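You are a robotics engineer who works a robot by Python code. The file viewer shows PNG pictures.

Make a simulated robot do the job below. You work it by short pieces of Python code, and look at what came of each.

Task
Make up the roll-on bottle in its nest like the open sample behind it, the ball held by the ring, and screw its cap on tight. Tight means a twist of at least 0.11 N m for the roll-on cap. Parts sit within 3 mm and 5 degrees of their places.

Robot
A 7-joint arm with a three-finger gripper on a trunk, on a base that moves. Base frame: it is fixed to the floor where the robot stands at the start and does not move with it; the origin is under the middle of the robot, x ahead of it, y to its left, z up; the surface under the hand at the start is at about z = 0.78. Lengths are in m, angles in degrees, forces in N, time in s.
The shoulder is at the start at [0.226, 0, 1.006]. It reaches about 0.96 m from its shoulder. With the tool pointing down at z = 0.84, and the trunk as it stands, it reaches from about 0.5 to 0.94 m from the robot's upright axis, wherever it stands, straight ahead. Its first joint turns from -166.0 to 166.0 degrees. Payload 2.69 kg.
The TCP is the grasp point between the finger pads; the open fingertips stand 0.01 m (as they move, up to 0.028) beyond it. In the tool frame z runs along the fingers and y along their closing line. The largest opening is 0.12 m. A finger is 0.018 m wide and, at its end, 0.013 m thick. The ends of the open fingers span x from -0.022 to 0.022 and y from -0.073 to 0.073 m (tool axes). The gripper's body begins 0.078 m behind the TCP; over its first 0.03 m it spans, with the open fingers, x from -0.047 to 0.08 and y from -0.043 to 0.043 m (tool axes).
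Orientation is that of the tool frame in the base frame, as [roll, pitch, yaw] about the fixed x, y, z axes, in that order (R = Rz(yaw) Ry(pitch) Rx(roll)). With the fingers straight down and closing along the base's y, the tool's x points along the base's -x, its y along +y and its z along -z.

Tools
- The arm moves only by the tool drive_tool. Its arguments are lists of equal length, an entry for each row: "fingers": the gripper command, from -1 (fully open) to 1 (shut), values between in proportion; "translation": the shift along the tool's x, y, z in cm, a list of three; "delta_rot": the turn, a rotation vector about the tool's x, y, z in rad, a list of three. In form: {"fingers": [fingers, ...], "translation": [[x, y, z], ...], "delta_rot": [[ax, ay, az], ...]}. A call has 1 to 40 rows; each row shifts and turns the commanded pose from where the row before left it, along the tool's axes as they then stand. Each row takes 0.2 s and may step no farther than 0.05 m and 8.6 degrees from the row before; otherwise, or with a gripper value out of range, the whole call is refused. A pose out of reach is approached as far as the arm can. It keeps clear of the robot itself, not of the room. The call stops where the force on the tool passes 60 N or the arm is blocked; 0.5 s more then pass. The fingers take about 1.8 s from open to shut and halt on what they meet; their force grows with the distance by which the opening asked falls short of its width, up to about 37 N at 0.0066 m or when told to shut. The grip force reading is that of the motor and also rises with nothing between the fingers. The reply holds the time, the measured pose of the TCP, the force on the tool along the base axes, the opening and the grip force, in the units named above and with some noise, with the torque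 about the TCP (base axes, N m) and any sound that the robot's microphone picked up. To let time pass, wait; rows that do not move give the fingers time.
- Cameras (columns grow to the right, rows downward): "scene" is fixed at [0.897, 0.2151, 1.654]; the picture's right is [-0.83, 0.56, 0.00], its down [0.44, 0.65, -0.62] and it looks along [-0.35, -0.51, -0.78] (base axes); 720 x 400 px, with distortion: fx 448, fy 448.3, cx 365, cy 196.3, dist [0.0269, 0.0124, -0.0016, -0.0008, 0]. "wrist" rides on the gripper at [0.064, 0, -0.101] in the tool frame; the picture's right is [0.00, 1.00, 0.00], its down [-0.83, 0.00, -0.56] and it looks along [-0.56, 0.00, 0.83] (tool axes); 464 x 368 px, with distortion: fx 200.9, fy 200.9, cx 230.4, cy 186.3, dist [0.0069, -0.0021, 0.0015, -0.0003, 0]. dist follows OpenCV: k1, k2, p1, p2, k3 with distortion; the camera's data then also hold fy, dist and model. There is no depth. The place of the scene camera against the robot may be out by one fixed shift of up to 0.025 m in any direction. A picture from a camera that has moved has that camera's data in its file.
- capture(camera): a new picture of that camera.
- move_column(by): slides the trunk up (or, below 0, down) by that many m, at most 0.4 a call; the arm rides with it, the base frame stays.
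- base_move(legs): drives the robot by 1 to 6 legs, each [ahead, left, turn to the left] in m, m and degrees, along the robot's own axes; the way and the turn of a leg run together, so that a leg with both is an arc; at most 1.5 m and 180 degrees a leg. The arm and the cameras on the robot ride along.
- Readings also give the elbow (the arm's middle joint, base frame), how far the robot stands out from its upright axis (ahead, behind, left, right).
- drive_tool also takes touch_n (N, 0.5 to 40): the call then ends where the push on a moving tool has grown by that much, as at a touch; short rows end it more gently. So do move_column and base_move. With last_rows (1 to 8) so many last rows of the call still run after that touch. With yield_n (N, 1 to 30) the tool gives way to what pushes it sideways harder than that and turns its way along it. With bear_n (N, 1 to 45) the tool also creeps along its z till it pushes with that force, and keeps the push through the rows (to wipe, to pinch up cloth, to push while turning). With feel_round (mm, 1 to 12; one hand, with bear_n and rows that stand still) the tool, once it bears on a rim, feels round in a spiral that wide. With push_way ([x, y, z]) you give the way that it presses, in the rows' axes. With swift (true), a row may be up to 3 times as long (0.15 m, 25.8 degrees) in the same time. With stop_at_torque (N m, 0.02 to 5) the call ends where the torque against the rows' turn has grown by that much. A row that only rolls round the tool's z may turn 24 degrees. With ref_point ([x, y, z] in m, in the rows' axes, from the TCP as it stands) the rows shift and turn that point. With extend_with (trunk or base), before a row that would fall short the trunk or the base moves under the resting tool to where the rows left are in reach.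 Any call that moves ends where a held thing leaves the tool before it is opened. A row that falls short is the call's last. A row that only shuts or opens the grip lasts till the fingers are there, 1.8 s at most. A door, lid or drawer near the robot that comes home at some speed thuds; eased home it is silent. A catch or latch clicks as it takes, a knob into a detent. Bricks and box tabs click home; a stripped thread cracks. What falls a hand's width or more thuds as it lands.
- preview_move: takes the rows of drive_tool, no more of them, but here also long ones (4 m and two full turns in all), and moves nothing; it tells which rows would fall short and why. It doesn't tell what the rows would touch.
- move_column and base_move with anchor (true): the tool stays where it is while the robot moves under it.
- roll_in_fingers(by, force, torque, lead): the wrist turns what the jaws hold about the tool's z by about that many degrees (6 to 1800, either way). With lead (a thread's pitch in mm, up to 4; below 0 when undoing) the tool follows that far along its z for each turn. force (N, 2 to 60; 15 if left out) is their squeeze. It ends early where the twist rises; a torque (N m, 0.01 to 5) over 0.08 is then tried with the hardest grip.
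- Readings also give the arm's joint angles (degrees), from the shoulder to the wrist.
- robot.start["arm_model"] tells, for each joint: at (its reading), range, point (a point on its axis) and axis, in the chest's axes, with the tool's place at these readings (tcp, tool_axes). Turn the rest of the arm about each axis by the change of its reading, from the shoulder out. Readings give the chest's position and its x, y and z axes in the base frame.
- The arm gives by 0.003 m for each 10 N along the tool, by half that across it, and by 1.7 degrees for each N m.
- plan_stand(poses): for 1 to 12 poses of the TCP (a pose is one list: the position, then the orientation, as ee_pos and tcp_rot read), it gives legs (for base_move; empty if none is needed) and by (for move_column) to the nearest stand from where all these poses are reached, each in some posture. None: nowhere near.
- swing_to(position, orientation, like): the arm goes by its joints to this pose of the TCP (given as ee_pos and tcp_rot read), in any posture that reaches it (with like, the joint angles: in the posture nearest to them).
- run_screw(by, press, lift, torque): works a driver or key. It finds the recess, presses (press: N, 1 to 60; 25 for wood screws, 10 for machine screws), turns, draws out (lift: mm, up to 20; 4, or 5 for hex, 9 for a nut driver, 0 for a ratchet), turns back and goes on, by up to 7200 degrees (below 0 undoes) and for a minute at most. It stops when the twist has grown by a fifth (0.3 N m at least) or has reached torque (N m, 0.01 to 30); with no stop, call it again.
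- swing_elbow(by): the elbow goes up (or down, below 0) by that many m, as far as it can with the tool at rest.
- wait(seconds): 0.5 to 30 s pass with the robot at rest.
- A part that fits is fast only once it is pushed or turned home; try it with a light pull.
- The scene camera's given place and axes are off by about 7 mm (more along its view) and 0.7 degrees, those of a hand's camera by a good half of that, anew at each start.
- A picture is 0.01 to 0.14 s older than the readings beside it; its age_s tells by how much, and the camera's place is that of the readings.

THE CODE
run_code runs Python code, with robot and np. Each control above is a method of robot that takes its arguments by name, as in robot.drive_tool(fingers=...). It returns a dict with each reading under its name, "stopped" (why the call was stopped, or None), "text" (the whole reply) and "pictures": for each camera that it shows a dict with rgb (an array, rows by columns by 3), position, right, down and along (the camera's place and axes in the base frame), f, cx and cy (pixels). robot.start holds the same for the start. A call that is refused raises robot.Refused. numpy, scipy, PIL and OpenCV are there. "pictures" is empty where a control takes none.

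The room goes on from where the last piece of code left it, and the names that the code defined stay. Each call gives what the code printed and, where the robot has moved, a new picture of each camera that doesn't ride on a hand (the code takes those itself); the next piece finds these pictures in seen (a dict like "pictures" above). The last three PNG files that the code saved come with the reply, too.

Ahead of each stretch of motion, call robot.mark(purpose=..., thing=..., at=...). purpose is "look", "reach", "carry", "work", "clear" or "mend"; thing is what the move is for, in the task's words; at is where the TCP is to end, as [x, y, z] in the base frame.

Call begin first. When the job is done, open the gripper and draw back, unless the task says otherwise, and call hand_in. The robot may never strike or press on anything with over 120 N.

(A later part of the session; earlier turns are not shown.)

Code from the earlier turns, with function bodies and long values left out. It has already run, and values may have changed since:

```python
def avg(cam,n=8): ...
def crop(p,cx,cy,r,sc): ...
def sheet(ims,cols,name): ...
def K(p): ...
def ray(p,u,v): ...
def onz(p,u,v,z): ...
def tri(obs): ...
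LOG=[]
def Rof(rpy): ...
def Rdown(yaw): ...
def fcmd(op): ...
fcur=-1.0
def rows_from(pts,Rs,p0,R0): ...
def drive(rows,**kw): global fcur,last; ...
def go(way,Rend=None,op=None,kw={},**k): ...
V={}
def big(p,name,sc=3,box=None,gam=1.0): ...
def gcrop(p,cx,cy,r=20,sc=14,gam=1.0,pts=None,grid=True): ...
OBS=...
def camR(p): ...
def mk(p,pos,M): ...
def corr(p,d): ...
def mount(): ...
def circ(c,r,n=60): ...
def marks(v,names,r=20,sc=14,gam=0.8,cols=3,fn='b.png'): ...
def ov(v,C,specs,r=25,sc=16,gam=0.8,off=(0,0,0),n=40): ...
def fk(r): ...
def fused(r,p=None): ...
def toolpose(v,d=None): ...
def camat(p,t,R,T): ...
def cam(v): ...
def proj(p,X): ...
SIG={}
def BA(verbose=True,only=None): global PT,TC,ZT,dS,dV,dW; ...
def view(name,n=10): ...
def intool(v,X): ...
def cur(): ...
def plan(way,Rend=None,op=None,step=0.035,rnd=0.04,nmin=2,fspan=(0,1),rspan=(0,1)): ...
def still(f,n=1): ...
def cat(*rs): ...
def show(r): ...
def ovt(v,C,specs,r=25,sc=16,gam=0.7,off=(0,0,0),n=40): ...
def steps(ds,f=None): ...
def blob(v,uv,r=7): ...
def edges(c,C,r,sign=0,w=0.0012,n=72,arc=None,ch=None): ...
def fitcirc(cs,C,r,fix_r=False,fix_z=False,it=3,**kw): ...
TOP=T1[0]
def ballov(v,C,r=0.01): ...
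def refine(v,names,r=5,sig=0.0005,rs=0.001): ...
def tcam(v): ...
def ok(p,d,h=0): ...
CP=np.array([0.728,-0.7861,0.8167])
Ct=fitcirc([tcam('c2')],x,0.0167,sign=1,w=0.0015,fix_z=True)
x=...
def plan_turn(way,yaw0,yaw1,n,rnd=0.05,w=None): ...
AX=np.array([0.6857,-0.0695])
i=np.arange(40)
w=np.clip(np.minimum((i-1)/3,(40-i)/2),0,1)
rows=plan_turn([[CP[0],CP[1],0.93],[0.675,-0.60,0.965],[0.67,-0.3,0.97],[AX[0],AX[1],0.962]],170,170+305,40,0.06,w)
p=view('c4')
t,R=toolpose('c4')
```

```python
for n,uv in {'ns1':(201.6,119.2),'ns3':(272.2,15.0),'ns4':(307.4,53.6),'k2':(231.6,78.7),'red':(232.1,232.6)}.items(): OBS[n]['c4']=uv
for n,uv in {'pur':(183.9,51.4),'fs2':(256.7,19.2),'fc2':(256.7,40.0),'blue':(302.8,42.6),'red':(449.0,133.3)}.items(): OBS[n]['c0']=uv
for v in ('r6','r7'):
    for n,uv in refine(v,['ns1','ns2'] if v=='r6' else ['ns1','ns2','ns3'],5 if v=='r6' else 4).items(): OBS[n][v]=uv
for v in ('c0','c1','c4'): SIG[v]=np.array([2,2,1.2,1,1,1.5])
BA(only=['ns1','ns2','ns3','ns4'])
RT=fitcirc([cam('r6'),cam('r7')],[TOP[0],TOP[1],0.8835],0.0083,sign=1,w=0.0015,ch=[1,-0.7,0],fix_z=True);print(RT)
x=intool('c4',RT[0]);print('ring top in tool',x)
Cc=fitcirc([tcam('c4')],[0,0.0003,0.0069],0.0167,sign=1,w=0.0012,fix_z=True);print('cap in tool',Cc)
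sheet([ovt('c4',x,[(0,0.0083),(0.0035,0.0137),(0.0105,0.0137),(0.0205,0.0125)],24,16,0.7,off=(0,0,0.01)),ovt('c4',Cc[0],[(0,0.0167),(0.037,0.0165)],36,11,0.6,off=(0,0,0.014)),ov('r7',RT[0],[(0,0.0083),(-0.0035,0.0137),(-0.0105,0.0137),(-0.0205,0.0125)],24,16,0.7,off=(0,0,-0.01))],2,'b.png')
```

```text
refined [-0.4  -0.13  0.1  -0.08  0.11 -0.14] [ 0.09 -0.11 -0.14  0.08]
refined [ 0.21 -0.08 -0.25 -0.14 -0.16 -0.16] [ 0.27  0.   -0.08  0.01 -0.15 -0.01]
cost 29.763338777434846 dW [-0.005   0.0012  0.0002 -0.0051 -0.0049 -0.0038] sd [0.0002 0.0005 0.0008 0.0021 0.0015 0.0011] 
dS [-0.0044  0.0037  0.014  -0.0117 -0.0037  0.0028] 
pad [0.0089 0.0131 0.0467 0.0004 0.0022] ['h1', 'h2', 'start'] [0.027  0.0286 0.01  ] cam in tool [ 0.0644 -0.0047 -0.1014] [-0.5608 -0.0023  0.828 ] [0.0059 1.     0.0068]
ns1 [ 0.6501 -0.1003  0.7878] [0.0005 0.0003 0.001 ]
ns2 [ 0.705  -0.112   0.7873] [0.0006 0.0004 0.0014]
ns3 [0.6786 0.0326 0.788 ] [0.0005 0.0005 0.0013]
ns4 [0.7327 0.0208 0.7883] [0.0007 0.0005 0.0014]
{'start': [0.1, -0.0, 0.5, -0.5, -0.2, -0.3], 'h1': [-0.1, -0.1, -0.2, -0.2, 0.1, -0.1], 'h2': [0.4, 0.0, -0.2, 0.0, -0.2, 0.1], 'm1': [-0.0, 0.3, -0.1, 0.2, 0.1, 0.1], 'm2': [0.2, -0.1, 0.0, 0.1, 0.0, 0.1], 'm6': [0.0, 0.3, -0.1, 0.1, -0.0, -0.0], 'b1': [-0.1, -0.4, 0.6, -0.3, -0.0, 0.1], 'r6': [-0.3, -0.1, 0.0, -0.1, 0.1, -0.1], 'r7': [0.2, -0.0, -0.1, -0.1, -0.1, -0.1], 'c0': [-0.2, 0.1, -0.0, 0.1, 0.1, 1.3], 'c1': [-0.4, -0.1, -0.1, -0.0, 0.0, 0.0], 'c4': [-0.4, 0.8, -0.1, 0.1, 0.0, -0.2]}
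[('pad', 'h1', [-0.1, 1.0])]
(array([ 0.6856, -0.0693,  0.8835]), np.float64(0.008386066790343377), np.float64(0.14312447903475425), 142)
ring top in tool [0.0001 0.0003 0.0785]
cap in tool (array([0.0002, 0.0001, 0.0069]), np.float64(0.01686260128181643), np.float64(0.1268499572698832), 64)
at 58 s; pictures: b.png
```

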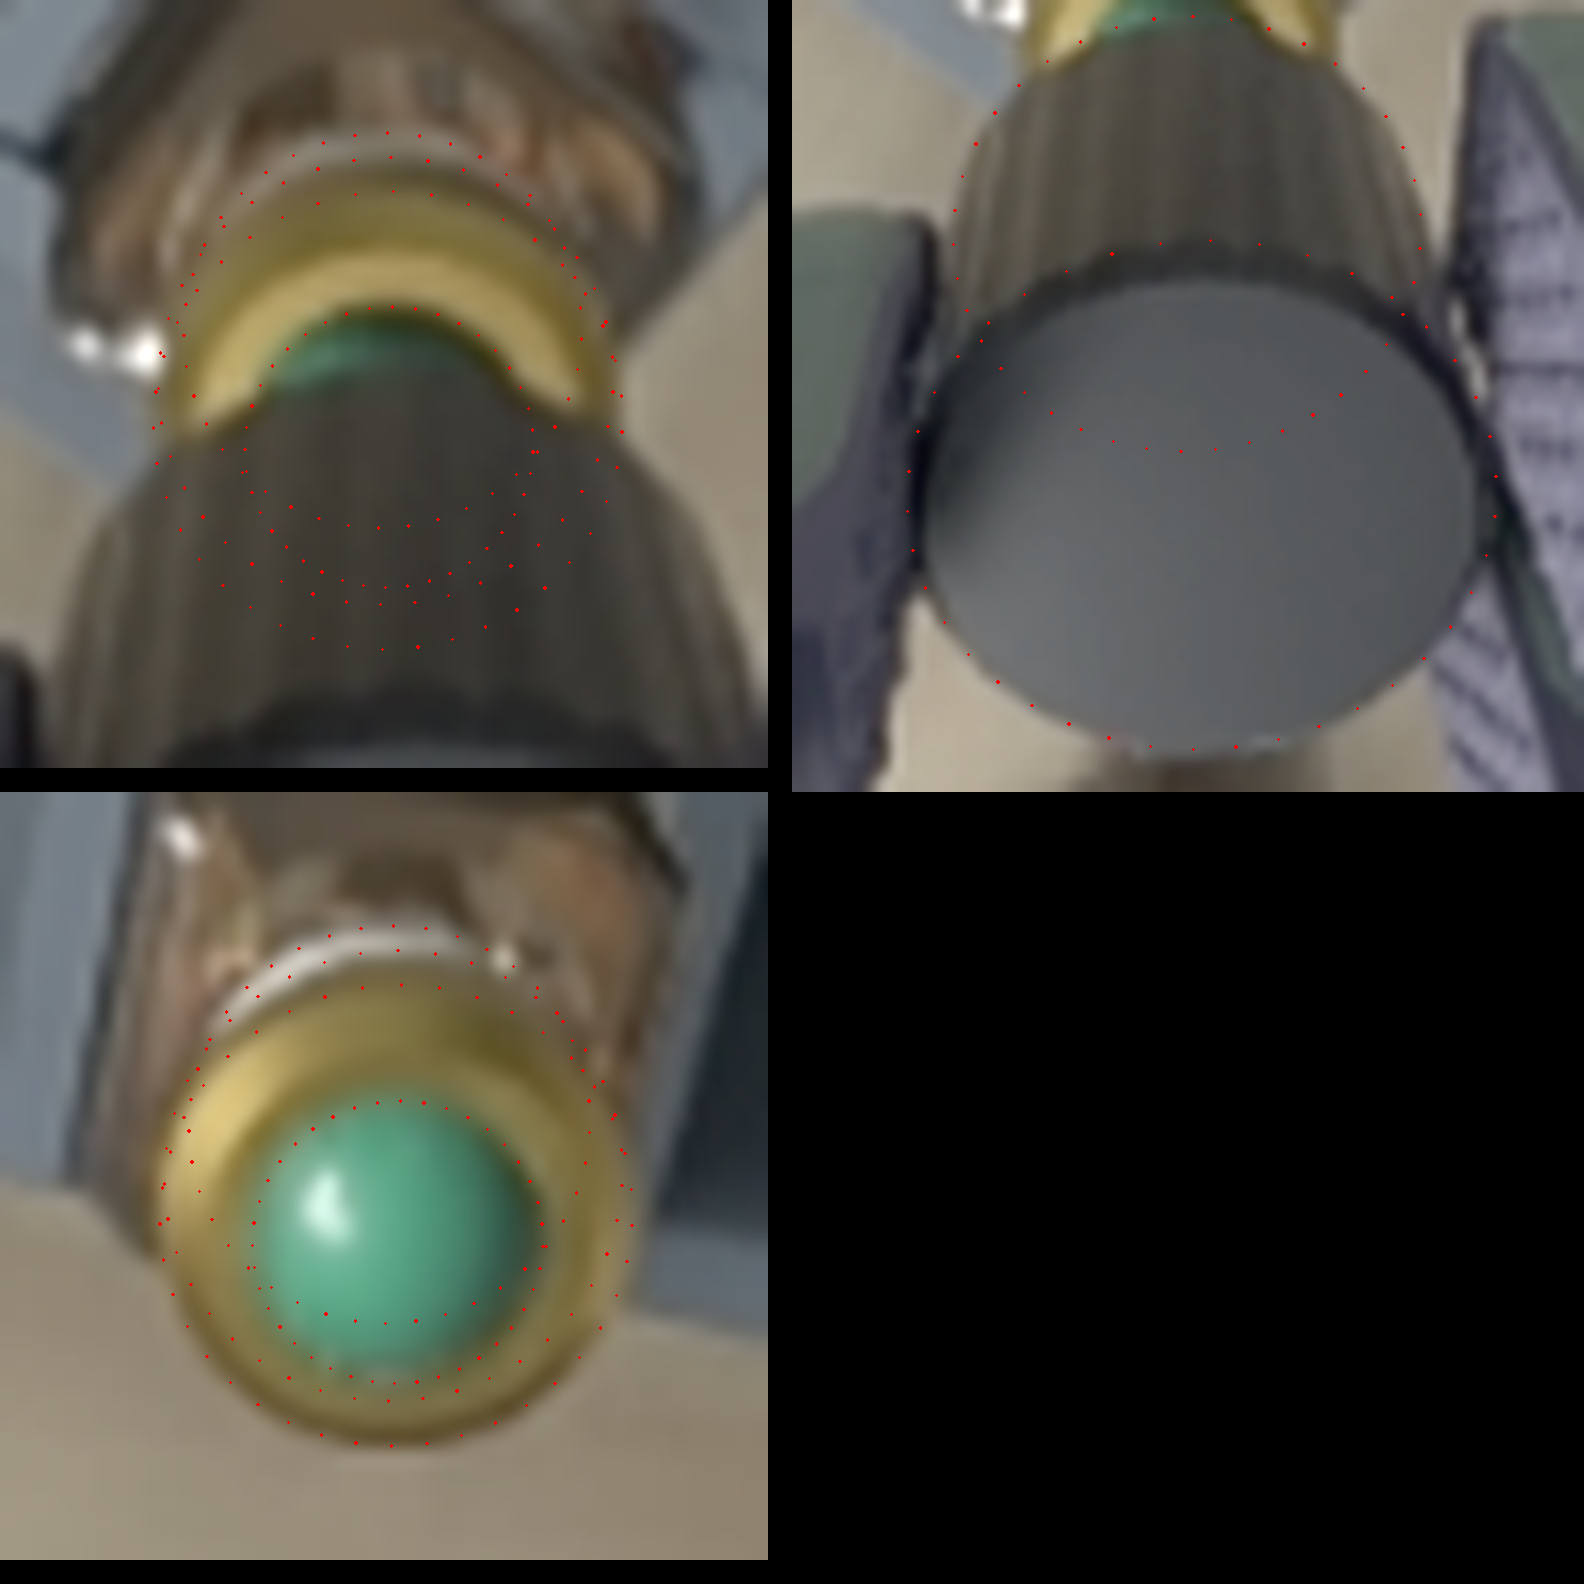

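```python
drive(steps([[0,0,d] for d in (4,9,10,6,3)]))
p=view('c5');refine('c5',['ns1','ns4'],5,sig=0.001);x=intool('c5',RT[0]);print(x,toolpose('c5')[1].as_euler('xyz',degrees=True))
dx=np.clip((x[:2]-Cc[0][:2])*1000,-1.5,1.5)
if np.hypot(*dx)<1.5:
    r=drive(steps([[dx[0],dx[1],2]]+[[0,0,3]]*6+[[0,0,2]]*7),touch_n=3)
    p=view('c6');refine('c6',['ns1','ns4'],5,sig=0.001);x=intool('c6',RT[0]);t,R=toolpose('c6');print(x,t,'cap bottom z',t[2]-0.0439)
big(p,'a.png',6,(150,40,330,220),0.65)
```

```text
time_s: 59.0 | ee_pos: [0.6862, -0.0694, 0.9307] | tcp_rot: [180.0, 0.0, 114.9] | wrist_force: [-0.8, 1.0, 0.0] | torque: [-0.01, -0.02, 0.01] | opening: 0.0327 | grip_force: 37.0 | joint angles: [-89.2, 108.9, 84.2, 93.1, 70.9, 94.5, -120.5] | joints allow a turn about the tool's z of: [290.0, -40.0]
refined [-0.38  0.35 -1.01 -0.03  0.09  0.42] [ 0.12  0.07 -0.1  -0.09]
[0.0007 0.0005 0.0467] [179.9659  -0.1159 114.8739]
time_s: 62.0 | ee_pos: [0.6851, -0.0684, 0.902] | tcp_rot: [-179.9, 0.0, 114.9] | wrist_force: [-1.2, 1.2, 0.6] | torque: [0.01, 0.03, 0.0] | opening: 0.0327 | grip_force: 36.6 | joint angles: [-89.5, 107.0, 86.4, 94.7, 72.8, 92.2, -121.0] | joints allow a turn about the tool's z of: [290.0, -50.0] | stopped in row 13: the force on the tool changed by as much as was asked; the commanded pose now lies on the row's line, as far along as the tool got
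refined [ 0.21  0.36  0.36 -0.    0.01  0.35] [ 0.04  0.1  -0.02 -0.08]
[-0.0001  0.      0.0188] [ 0.6856 -0.0693  0.9023] cap bottom z 0.8584223777977465
at 62 s; pictures: scene, a.png
```

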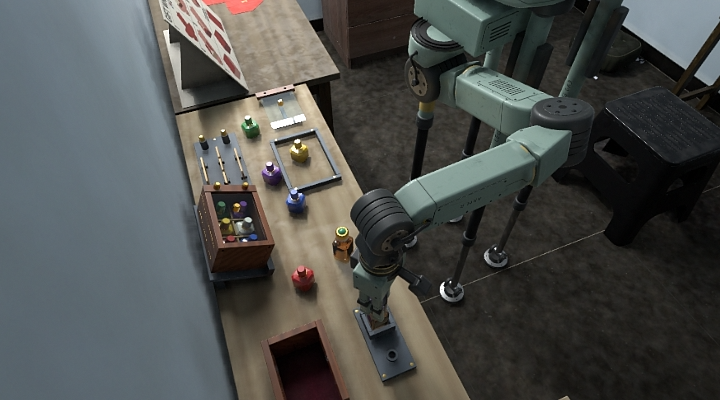

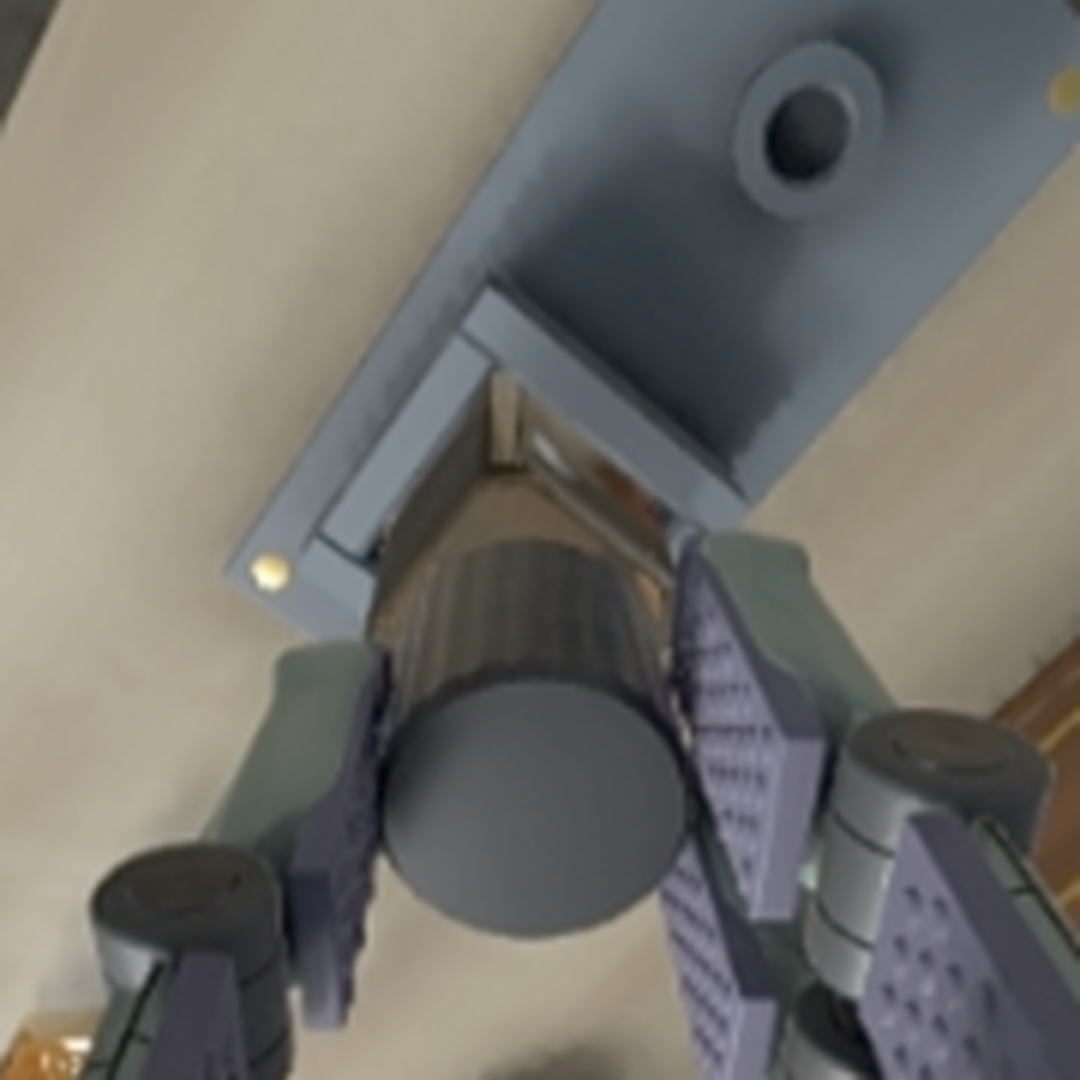

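```python
def turn(ds,f=None,dz=0.0):
    f=fcur if f is None else f
    return dict(fingers=[float(f)]*len(ds),translation=[[0,0,dz/10*d/360] for d in ds],delta_rot=[[0,0,float(np.radians(d))] for d in ds])
robot.mark(purpose='work',thing='screw the roll-on cap on tight',at=[AX[0],AX[1],0.899])
rows=turn([3,8]+[13]*13+[10,8]+[7]*12)
print(sum(np.degrees(np.array(rows['delta_rot'])[:,2])),robot.preview_move(**rows)['text'])
r=drive(rows,bear_n=3,stop_at_torque=0.08)
p=view('c7');t,R=toolpose('c7');print(t,R.as_euler('xyz',degrees=True))
big(p,'a.png',3,None,0.7)
```

```text
282.0 every row is in reach
time_s: 68.3 | ee_pos: [0.6862, -0.0682, 0.9003] | tcp_rot: [-179.9, -0.1, -167.3] | wrist_force: [0.1, 0.4, 2.4] | torque: [0.01, 0.01, 0.03] | opening: 0.0327 | grip_force: 36.4 | joint angles: [-87.5, 94.3, 75.2, 94.8, 84.2, 104.4, 158.6] | joints allow a turn about the tool's z of: [10.0, -330.0]
[ 0.6857 -0.0693  0.9001] [-179.9428   -0.0997 -167.3011]
at 68 s; pictures: scene, a.png
```

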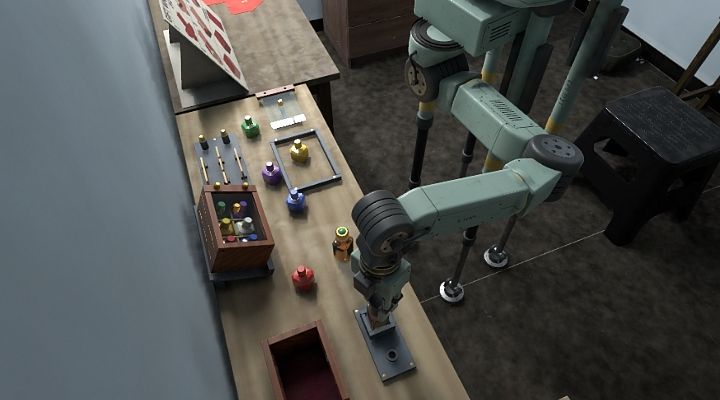

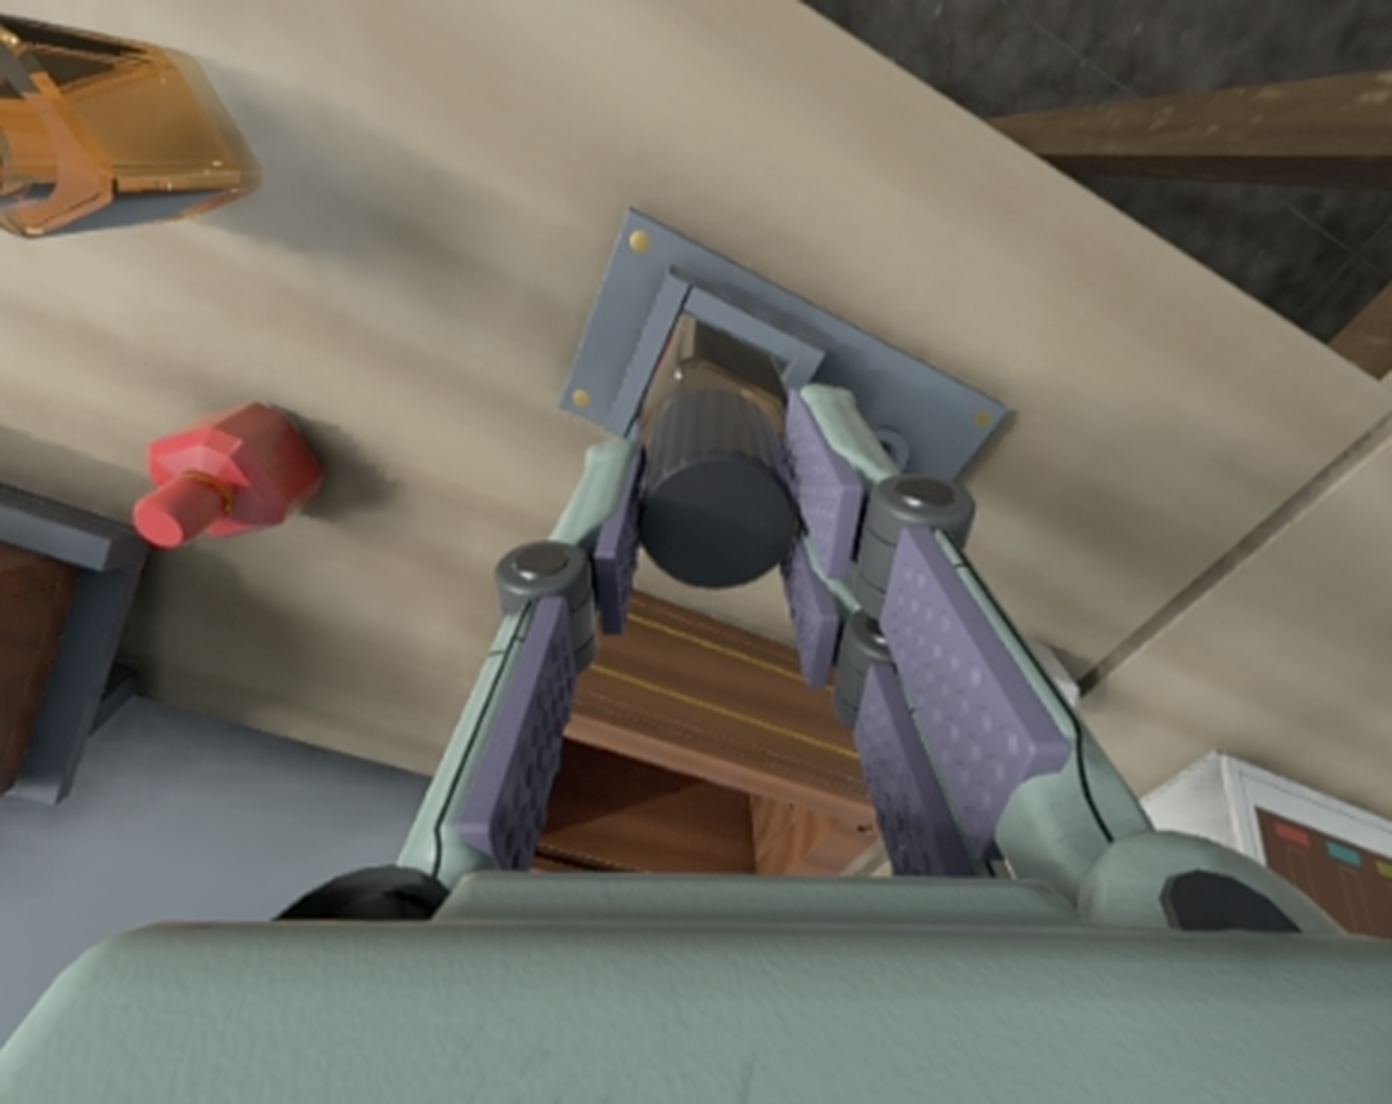

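```python
fo=fcmd(0.043)
drive(cat(still(fo),turn([-8,-18]+[-23]*10+[-17,-7],fo),still(1)))
p=view('c8');t,R=toolpose('c8');print(t,R.as_euler('xyz',degrees=True))
rows=turn([3,6]+[7.5]*36)
r=drive(rows,bear_n=3,stop_at_torque=0.08)
p=view('c9');t,R=toolpose('c9');print(t,R.as_euler('xyz',degrees=True))
big(p,'a.png',3,None,0.7)
```

```text
time_s: 72.8 | ee_pos: [0.6851, -0.0697, 0.8991] | tcp_rot: [-180.0, 0.1, 113.1] | wrist_force: [-0.6, -0.6, 0.1] | torque: [-0.02, 0.02, 0.02] | opening: 0.0327 | grip_force: 37.2 | joint angles: [-89.7, 109.8, 89.3, 94.9, 70.2, 89.1, -118.3] | joints allow a turn about the tool's z of: [290.0, -30.0]
[ 0.6853 -0.07    0.8991] [-179.9757   -0.0157  113.0633]
time_s: 80.8 | ee_pos: [0.6861, -0.0682, 0.8964] | tcp_rot: [179.8, 0.0, -165.8] | wrist_force: [-0.1, 0.8, -0.2] | torque: [0.0, 0.04, 0.03] | opening: 0.0327 | grip_force: 37.1 | joint angles: [-87.8, 95.3, 76.4, 95.1, 83.6, 103.0, 157.1] | joints allow a turn about the tool's z of: [10.0, -300.0]
[ 0.687  -0.0693  0.8972] [ 179.7508    0.0699 -165.8408]
at 81 s; pictures: scene, a.png
```

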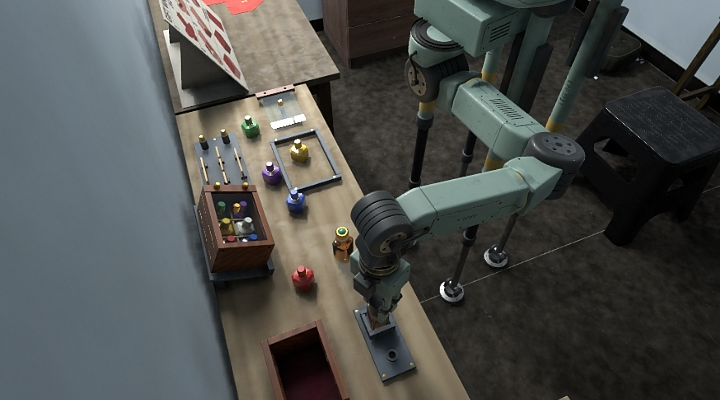

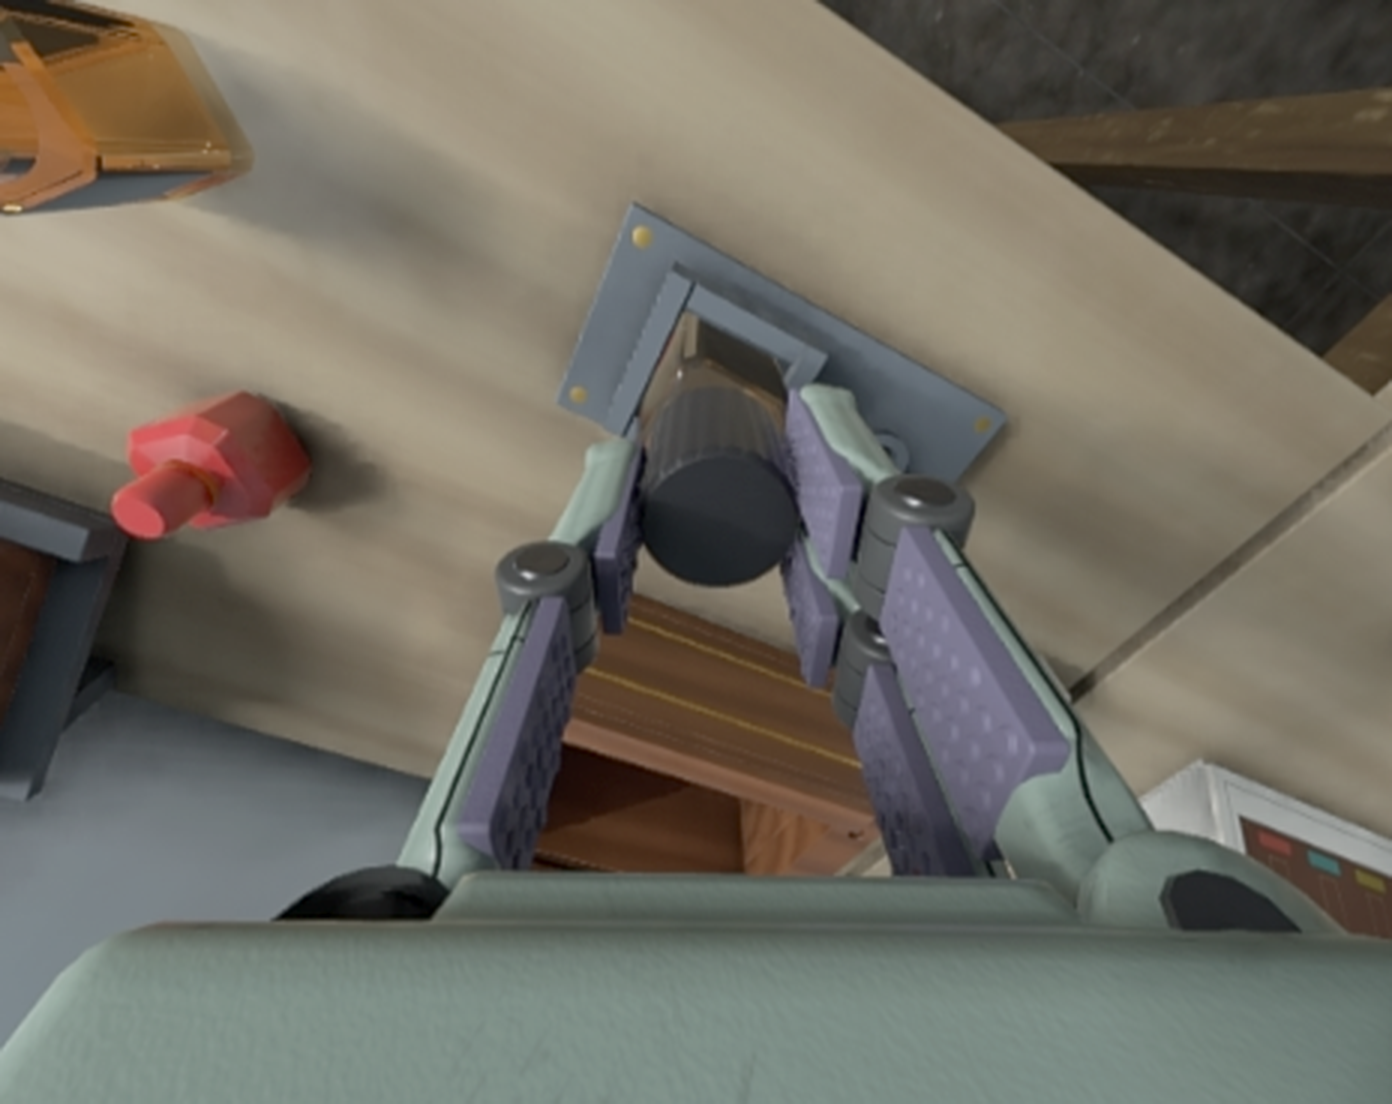

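```python
for v,ns in [('c6',['ns1','ns4']),('c7',['ns1','ns2','ns3']),('c8',['ns1','ns4']),('c9',['ns1','ns2','ns3'])]:
    refine(v,ns,5,sig=0.0007);t,R=toolpose(v)
    f=fitcirc([tcam(v)],[0,0.0003,0.0069],0.0168,sign=1,w=0.0012,fix_z=True,fix_r=True,arc=lambda a:135<a<225)
    print(v,t,f)
sheet([gcrop(V[v],238,150,50,8,0.6) for v in ('c6','c8','c7','c9')],2,'a.png')
Sx=avg('scene',8);sheet([gcrop(Sx,378,310,30,14,0.6)],1,'b.png')
for r in LOG[-3:]: print(r['text'])
```

```text
refined [ 0.21  0.35  0.32  0.05 -0.02  0.35] [ 0.03  0.11 -0.   -0.09]
c6 [ 0.6856 -0.0693  0.9023] (array([0.    , 0.0001, 0.0069]), np.float64(0.01679999999862169), np.float64(0.058795751885096226), 17)
refined [-0.22  0.47 -0.17  0.05  0.02 -0.19] [ 0.06 -0.13  0.04  0.09 -0.07  0.03]
c7 [ 0.6854 -0.0688  0.8999] (array([0.0001, 0.    , 0.0069]), np.float64(0.016799999999359293), np.float64(0.05866793565524262), 17)
refined [ 0.23  0.4   0.02  0.05 -0.03  0.27] [ 0.06  0.06 -0.02 -0.06]
c8 [ 0.6855 -0.0696  0.8992] (array([0.0005, 0.0004, 0.0069]), np.float64(0.016799999999508194), np.float64(0.05814978763479459), 17)
refined [-0.7   0.08 -0.25 -0.05  0.08 -0.02] [ 0.02 -0.13  0.06  0.1  -0.06 -0.01]
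c9 [ 0.6863 -0.0692  0.8969] (array([0.0005, 0.0003, 0.0069]), np.float64(0.016800000000146253), np.float64(0.059075675744372357), 17)
time_s: 68.3
ee_pos: [0.6862, -0.0682, 0.9003]
tcp_rot: [-179.9, -0.1, -167.3]
wrist_force: [0.1, 0.4, 2.4]
torque: [0.01, 0.01, 0.03]
opening: 0.0327
grip_force: 36.4
joint angles: [-87.5, 94.3, 75.2, 94.8, 84.2, 104.4, 158.6]
elbow: [0.3356, -0.0512, 1.0432]
joints allow a turn about the tool's z of: [10.0, -330.0]
trunk travel left (down, up): [-0.583, 0.03]
robot x, y, heading: [0.0616, -0.4079, -0.0]
stands out: [0.674, 0.306, 0.422, 0.306]
chest position: [0.1868, -0.4081, 1.0064]
chest axes: [[1.0, -0.0014, 0.0002], [0.0014, 1.0, 0.0001], [-0.0002, -0.0001, 1.0]]
time_s: 72.8
ee_pos: [0.6851, -0.0697, 0.8991]
tcp_rot: [-180.0, 0.1, 113.1]
wrist_force: [-0.6, -0.6, 0.1]
torque: [-0.02, 0.02, 0.02]
opening: 0.0327
grip_force: 37.2
joint angles: [-89.7, 109.8, 89.3, 94.9, 70.2, 89.1, -118.3]
elbow: [0.3257, -0.0657, 1.1289]
joints allow a turn about the tool's z of: [290.0, -30.0]
trunk travel left (down, up): [-0.583, 0.03]
robot x, y, heading: [0.0616, -0.4079, -0.0]
stands out: [0.674, 0.306, 0.423, 0.306]
chest position: [0.1869, -0.4081, 1.006]
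chest axes: [[1.0, -0.0014, 0.0], [0.0014, 1.0, 0.0], [0.0, 0.0, 1.0]]
time_s: 80.8
ee_pos: [0.6861, -0.0682, 0.8964]
tcp_rot: [179.8, 0.0, -165.8]
wrist_force: [-0.1, 0.8, -0.2]
torque: [0.0, 0.04, 0.03]
opening: 0.0327
grip_force: 37.1
joint angles: [-87.8, 95.3, 76.4, 95.1, 83.6, 103.0, 157.1]
elbow: [0.3353, -0.0523, 1.0446]
joints allow a turn about the tool's z of: [10.0, -300.0]
trunk travel left (down, up): [-0.583, 0.03]
robot x, y, heading: [0.0616, -0.4079, -0.0]
stands out: [0.675, 0.306, 0.421, 0.306]
chest position: [0.1869, -0.4081, 1.006]
chest axes: [[1.0, -0.0014, 0.0001], [0.0014, 1.0, 0.0], [-0.0001, 0.0, 1.0]]
at 81 s; pictures: a.png, b.png
```

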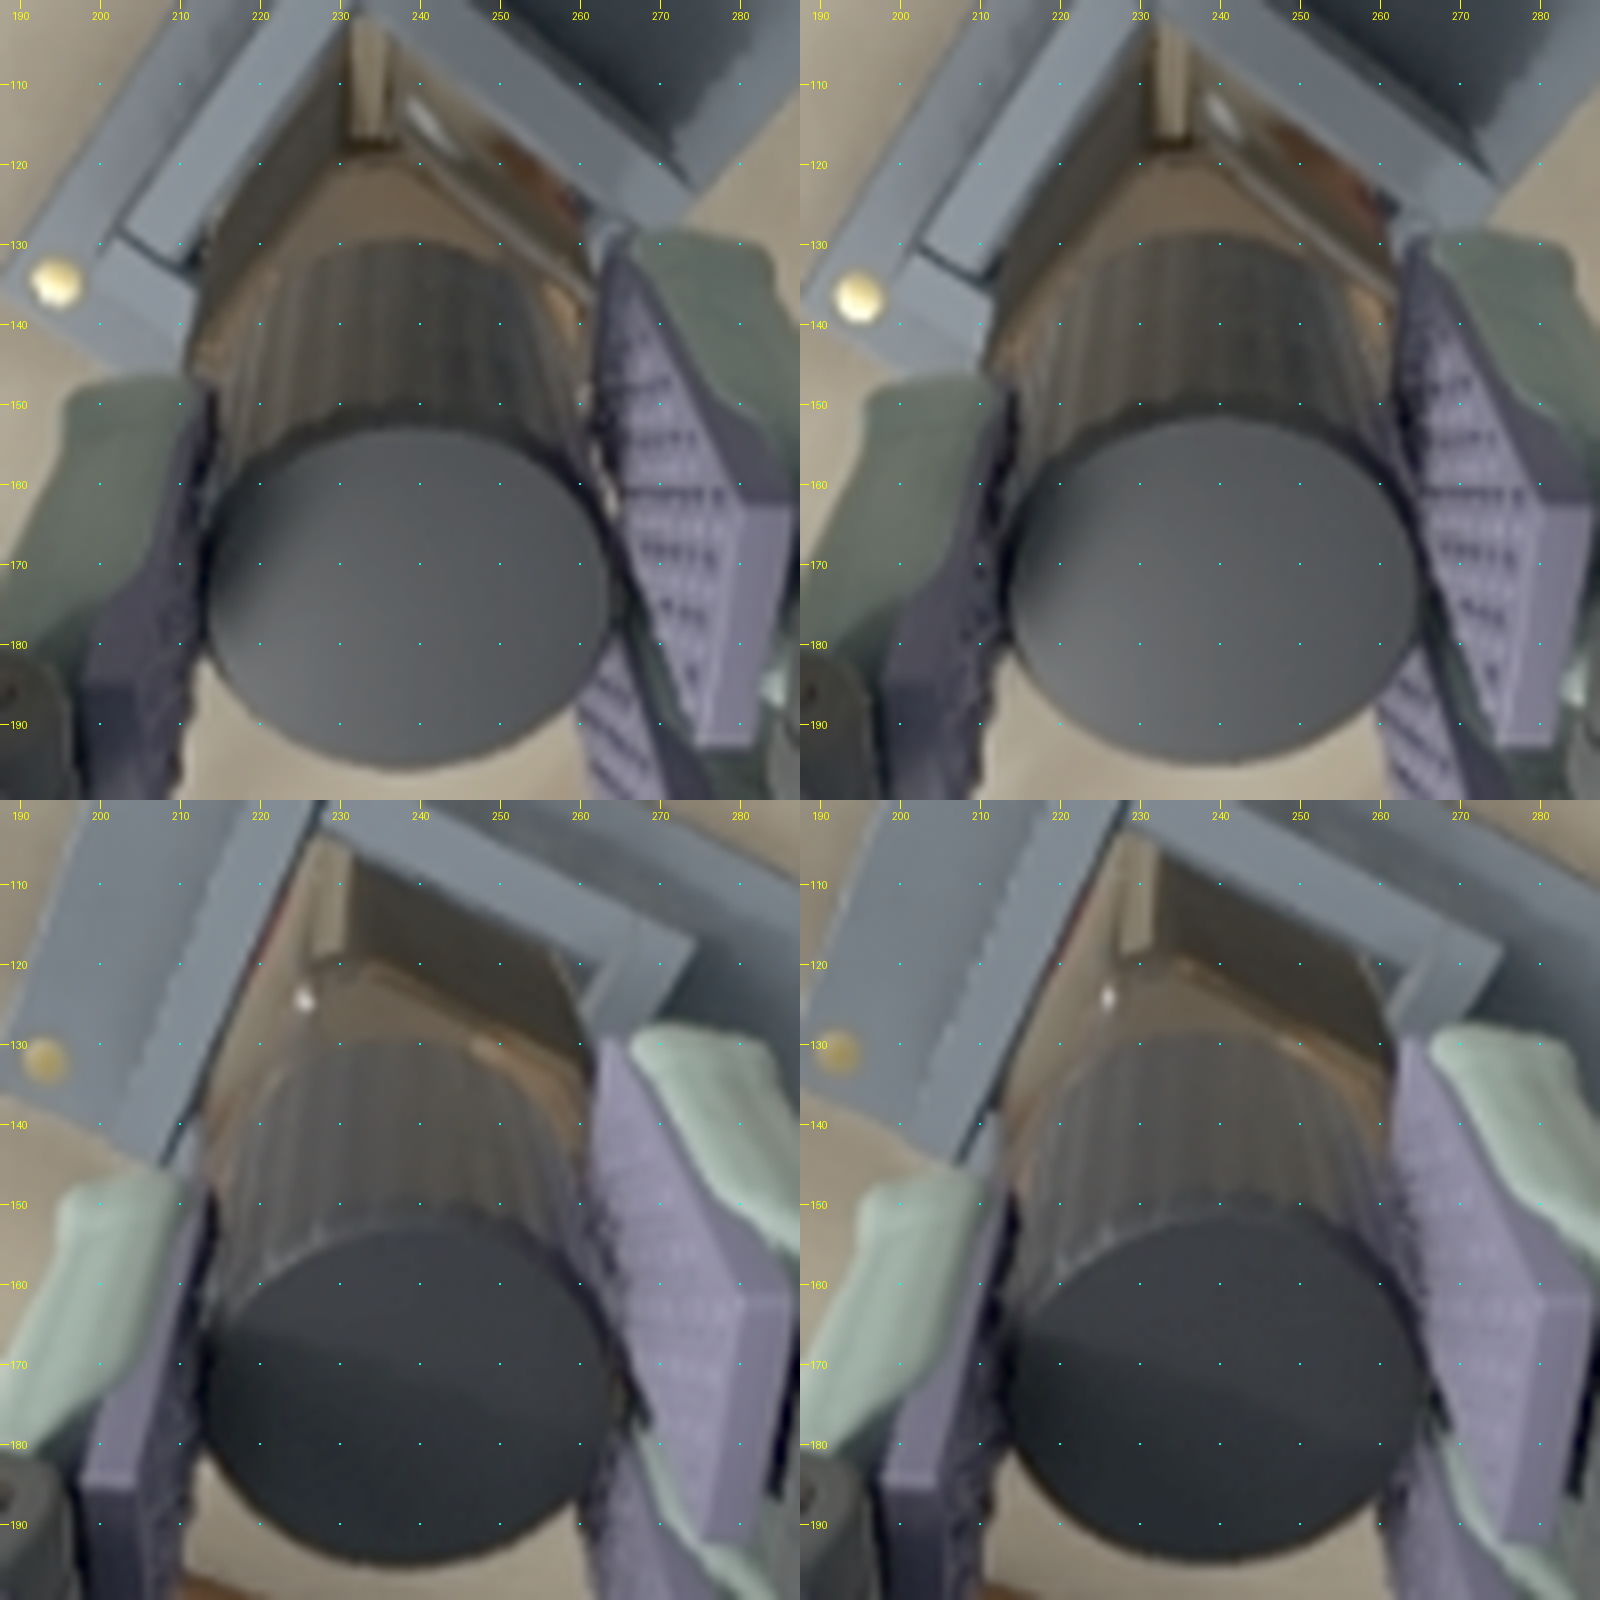

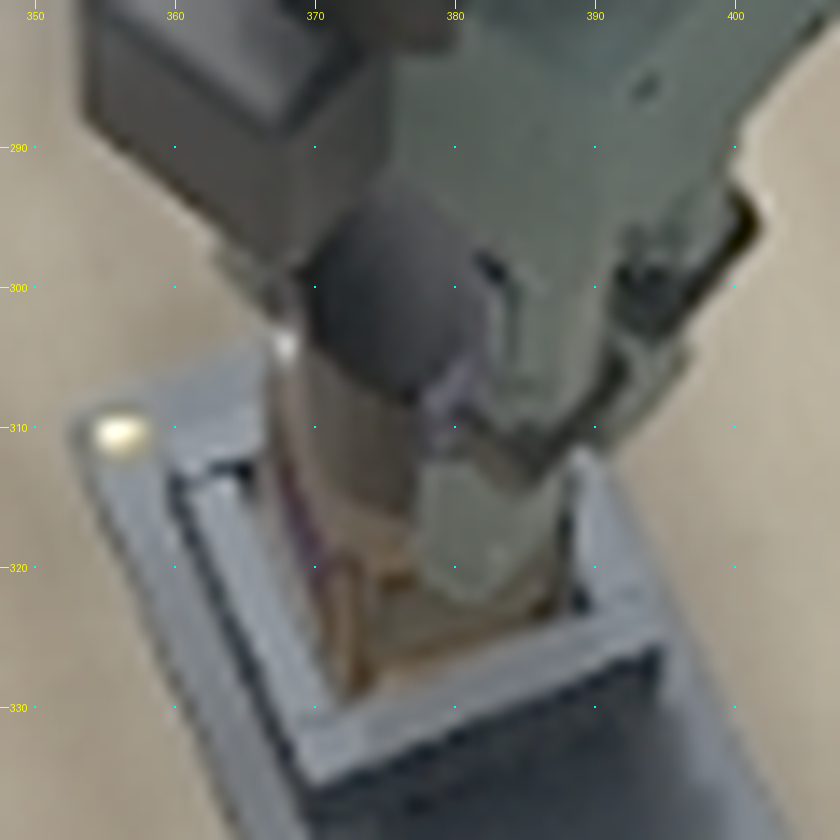

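```python
drive(cat(still(fo),turn([-8,-18]+[-23]*7+[-16,-7],fo),still(1)))
p=view('c10');t,R=toolpose('c10');print(t,R.as_euler('xyz',degrees=True))
rows=turn([3]+[5.5]*38,dz=3.0)
r=drive(rows,bear_n=3,stop_at_torque=0.08)
p=view('c11');t,R=toolpose('c11');print(t,R.as_euler('xyz',degrees=True))
big(p,'a.png',3,None,0.7)
```

```text
time_s: 84.8 | ee_pos: [0.6859, -0.0679, 0.8967] | tcp_rot: [-179.9, 0.1, 44.2] | wrist_force: [-0.3, 0.6, -0.7] | torque: [0.05, -0.03, -0.02] | opening: 0.0325 | grip_force: 36.4 | joint angles: [-89.5, 111.0, 90.8, 94.8, 69.1, 87.7, -48.9] | joints allow a turn about the tool's z of: [220.0, -20.0]
[ 0.6856 -0.0695  0.8968] [-179.9052    0.1124   44.1553]
time_s: 90.9 | ee_pos: [0.6851, -0.0683, 0.8961] | tcp_rot: [-180.0, 0.0, -99.7] | wrist_force: [0.4, 0.7, 0.3] | torque: [0.06, 0.03, 0.01] | opening: 0.0325 | grip_force: 36.8 | joint angles: [-89.0, 100.4, 81.4, 95.1, 78.7, 97.5, 92.0] | joints allow a turn about the tool's z of: [80.0, -160.0] | stopped in row 28: the torque grew by the amount asked; the commanded pose is now the measured one
[ 0.6855 -0.069   0.895 ] [-179.9866   -0.0419  -99.6983]
at 91 s; pictures: scene, a.png
```

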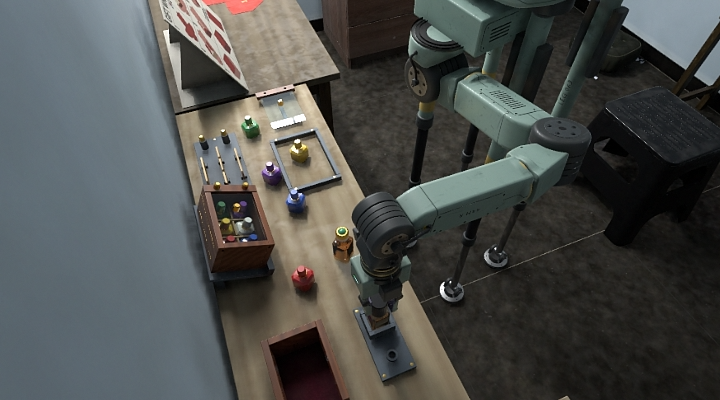

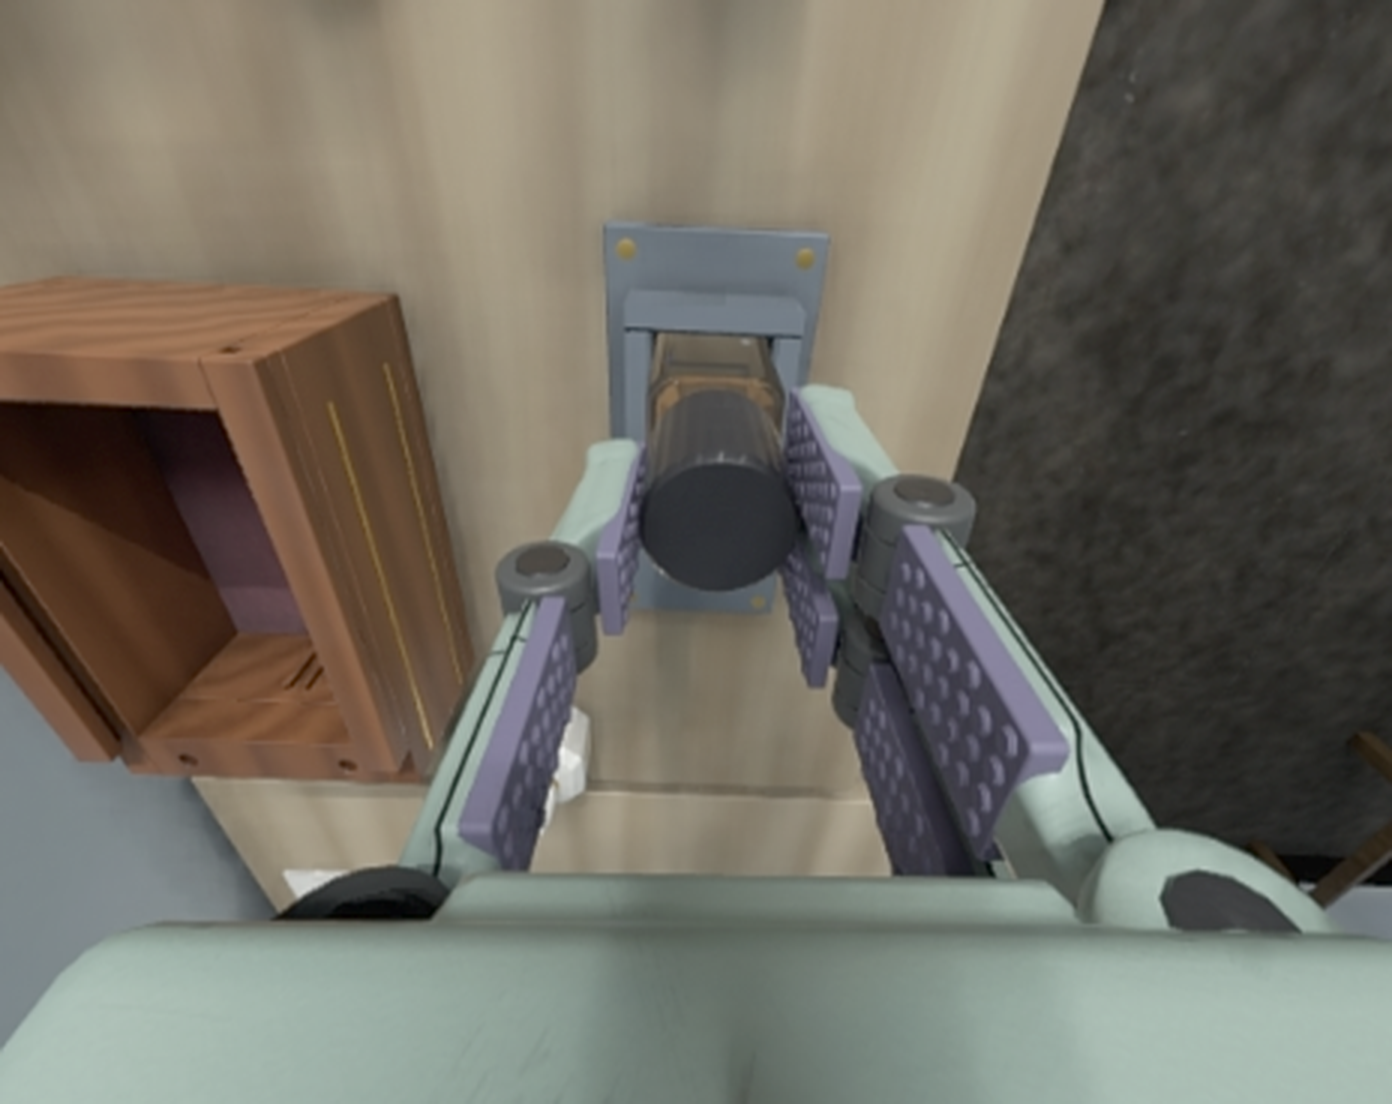

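```python
r=drive(turn([1.5]*30,dz=3.0),stop_at_torque=0.17)
p=view('c12');t,R=toolpose('c12');print(t,R.as_euler('xyz',degrees=True))
sheet([gcrop(V[v],238,140,60,7,0.6) for v in ('c11','c12')],2,'a.png')
```

```text
time_s: 93.8 | ee_pos: [0.6856, -0.0686, 0.896] | tcp_rot: [179.9, -0.1, -109.1] | wrist_force: [0.0, 0.1, 0.6] | torque: [0.03, -0.03, 0.01] | opening: 0.0325 | grip_force: 36.8 | joint angles: [-88.8, 100.0, 81.0, 95.1, 79.2, 98.0, 101.3] | joints allow a turn about the tool's z of: [70.0, -170.0] | stopped in row 7: the torque grew by the amount asked; the commanded pose is now the measured one
[ 0.6858 -0.0691  0.8952] [ 179.8831   -0.0442 -109.1877]
at 94 s; pictures: scene, a.png
```

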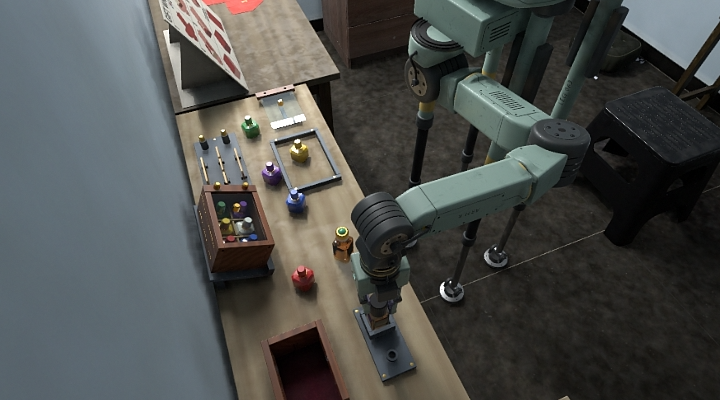

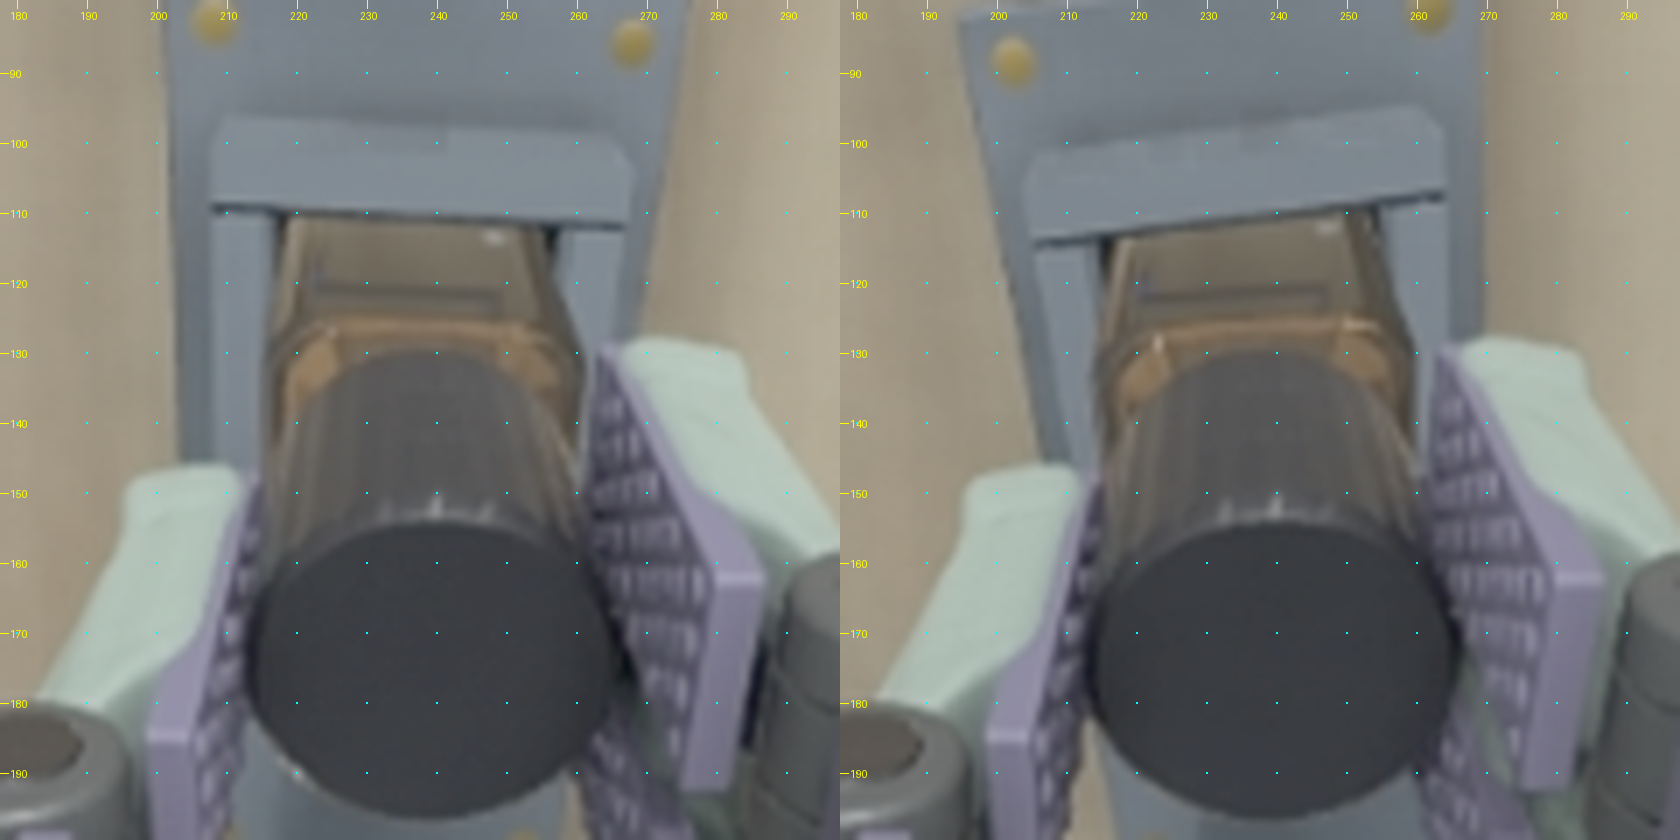

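```python
r=drive(turn([1,1,0,0]),stop_at_torque=0.3)
p=view('c13');t,R=toolpose('c13');print(t,R.as_euler('xyz',degrees=True))
```

```text
time_s: 95.1 | ee_pos: [0.6856, -0.0687, 0.896] | tcp_rot: [179.9, 0.0, -110.9] | wrist_force: [-0.1, -1.3, 0.6] | mean force: [0.32, -0.17, 0.2] | torque: [-0.02, 0.01, 0.16] | opening: 0.0325 | grip_force: 36.8 | joint angles: [-88.8, 99.9, 80.9, 95.0, 79.2, 98.1, 103.0] | joints allow a turn about the tool's z of: [70.0, -170.0]
[ 0.6858 -0.0689  0.8956] [ 179.9181   -0.0432 -110.8921]
at 95 s; pictures: scene
```

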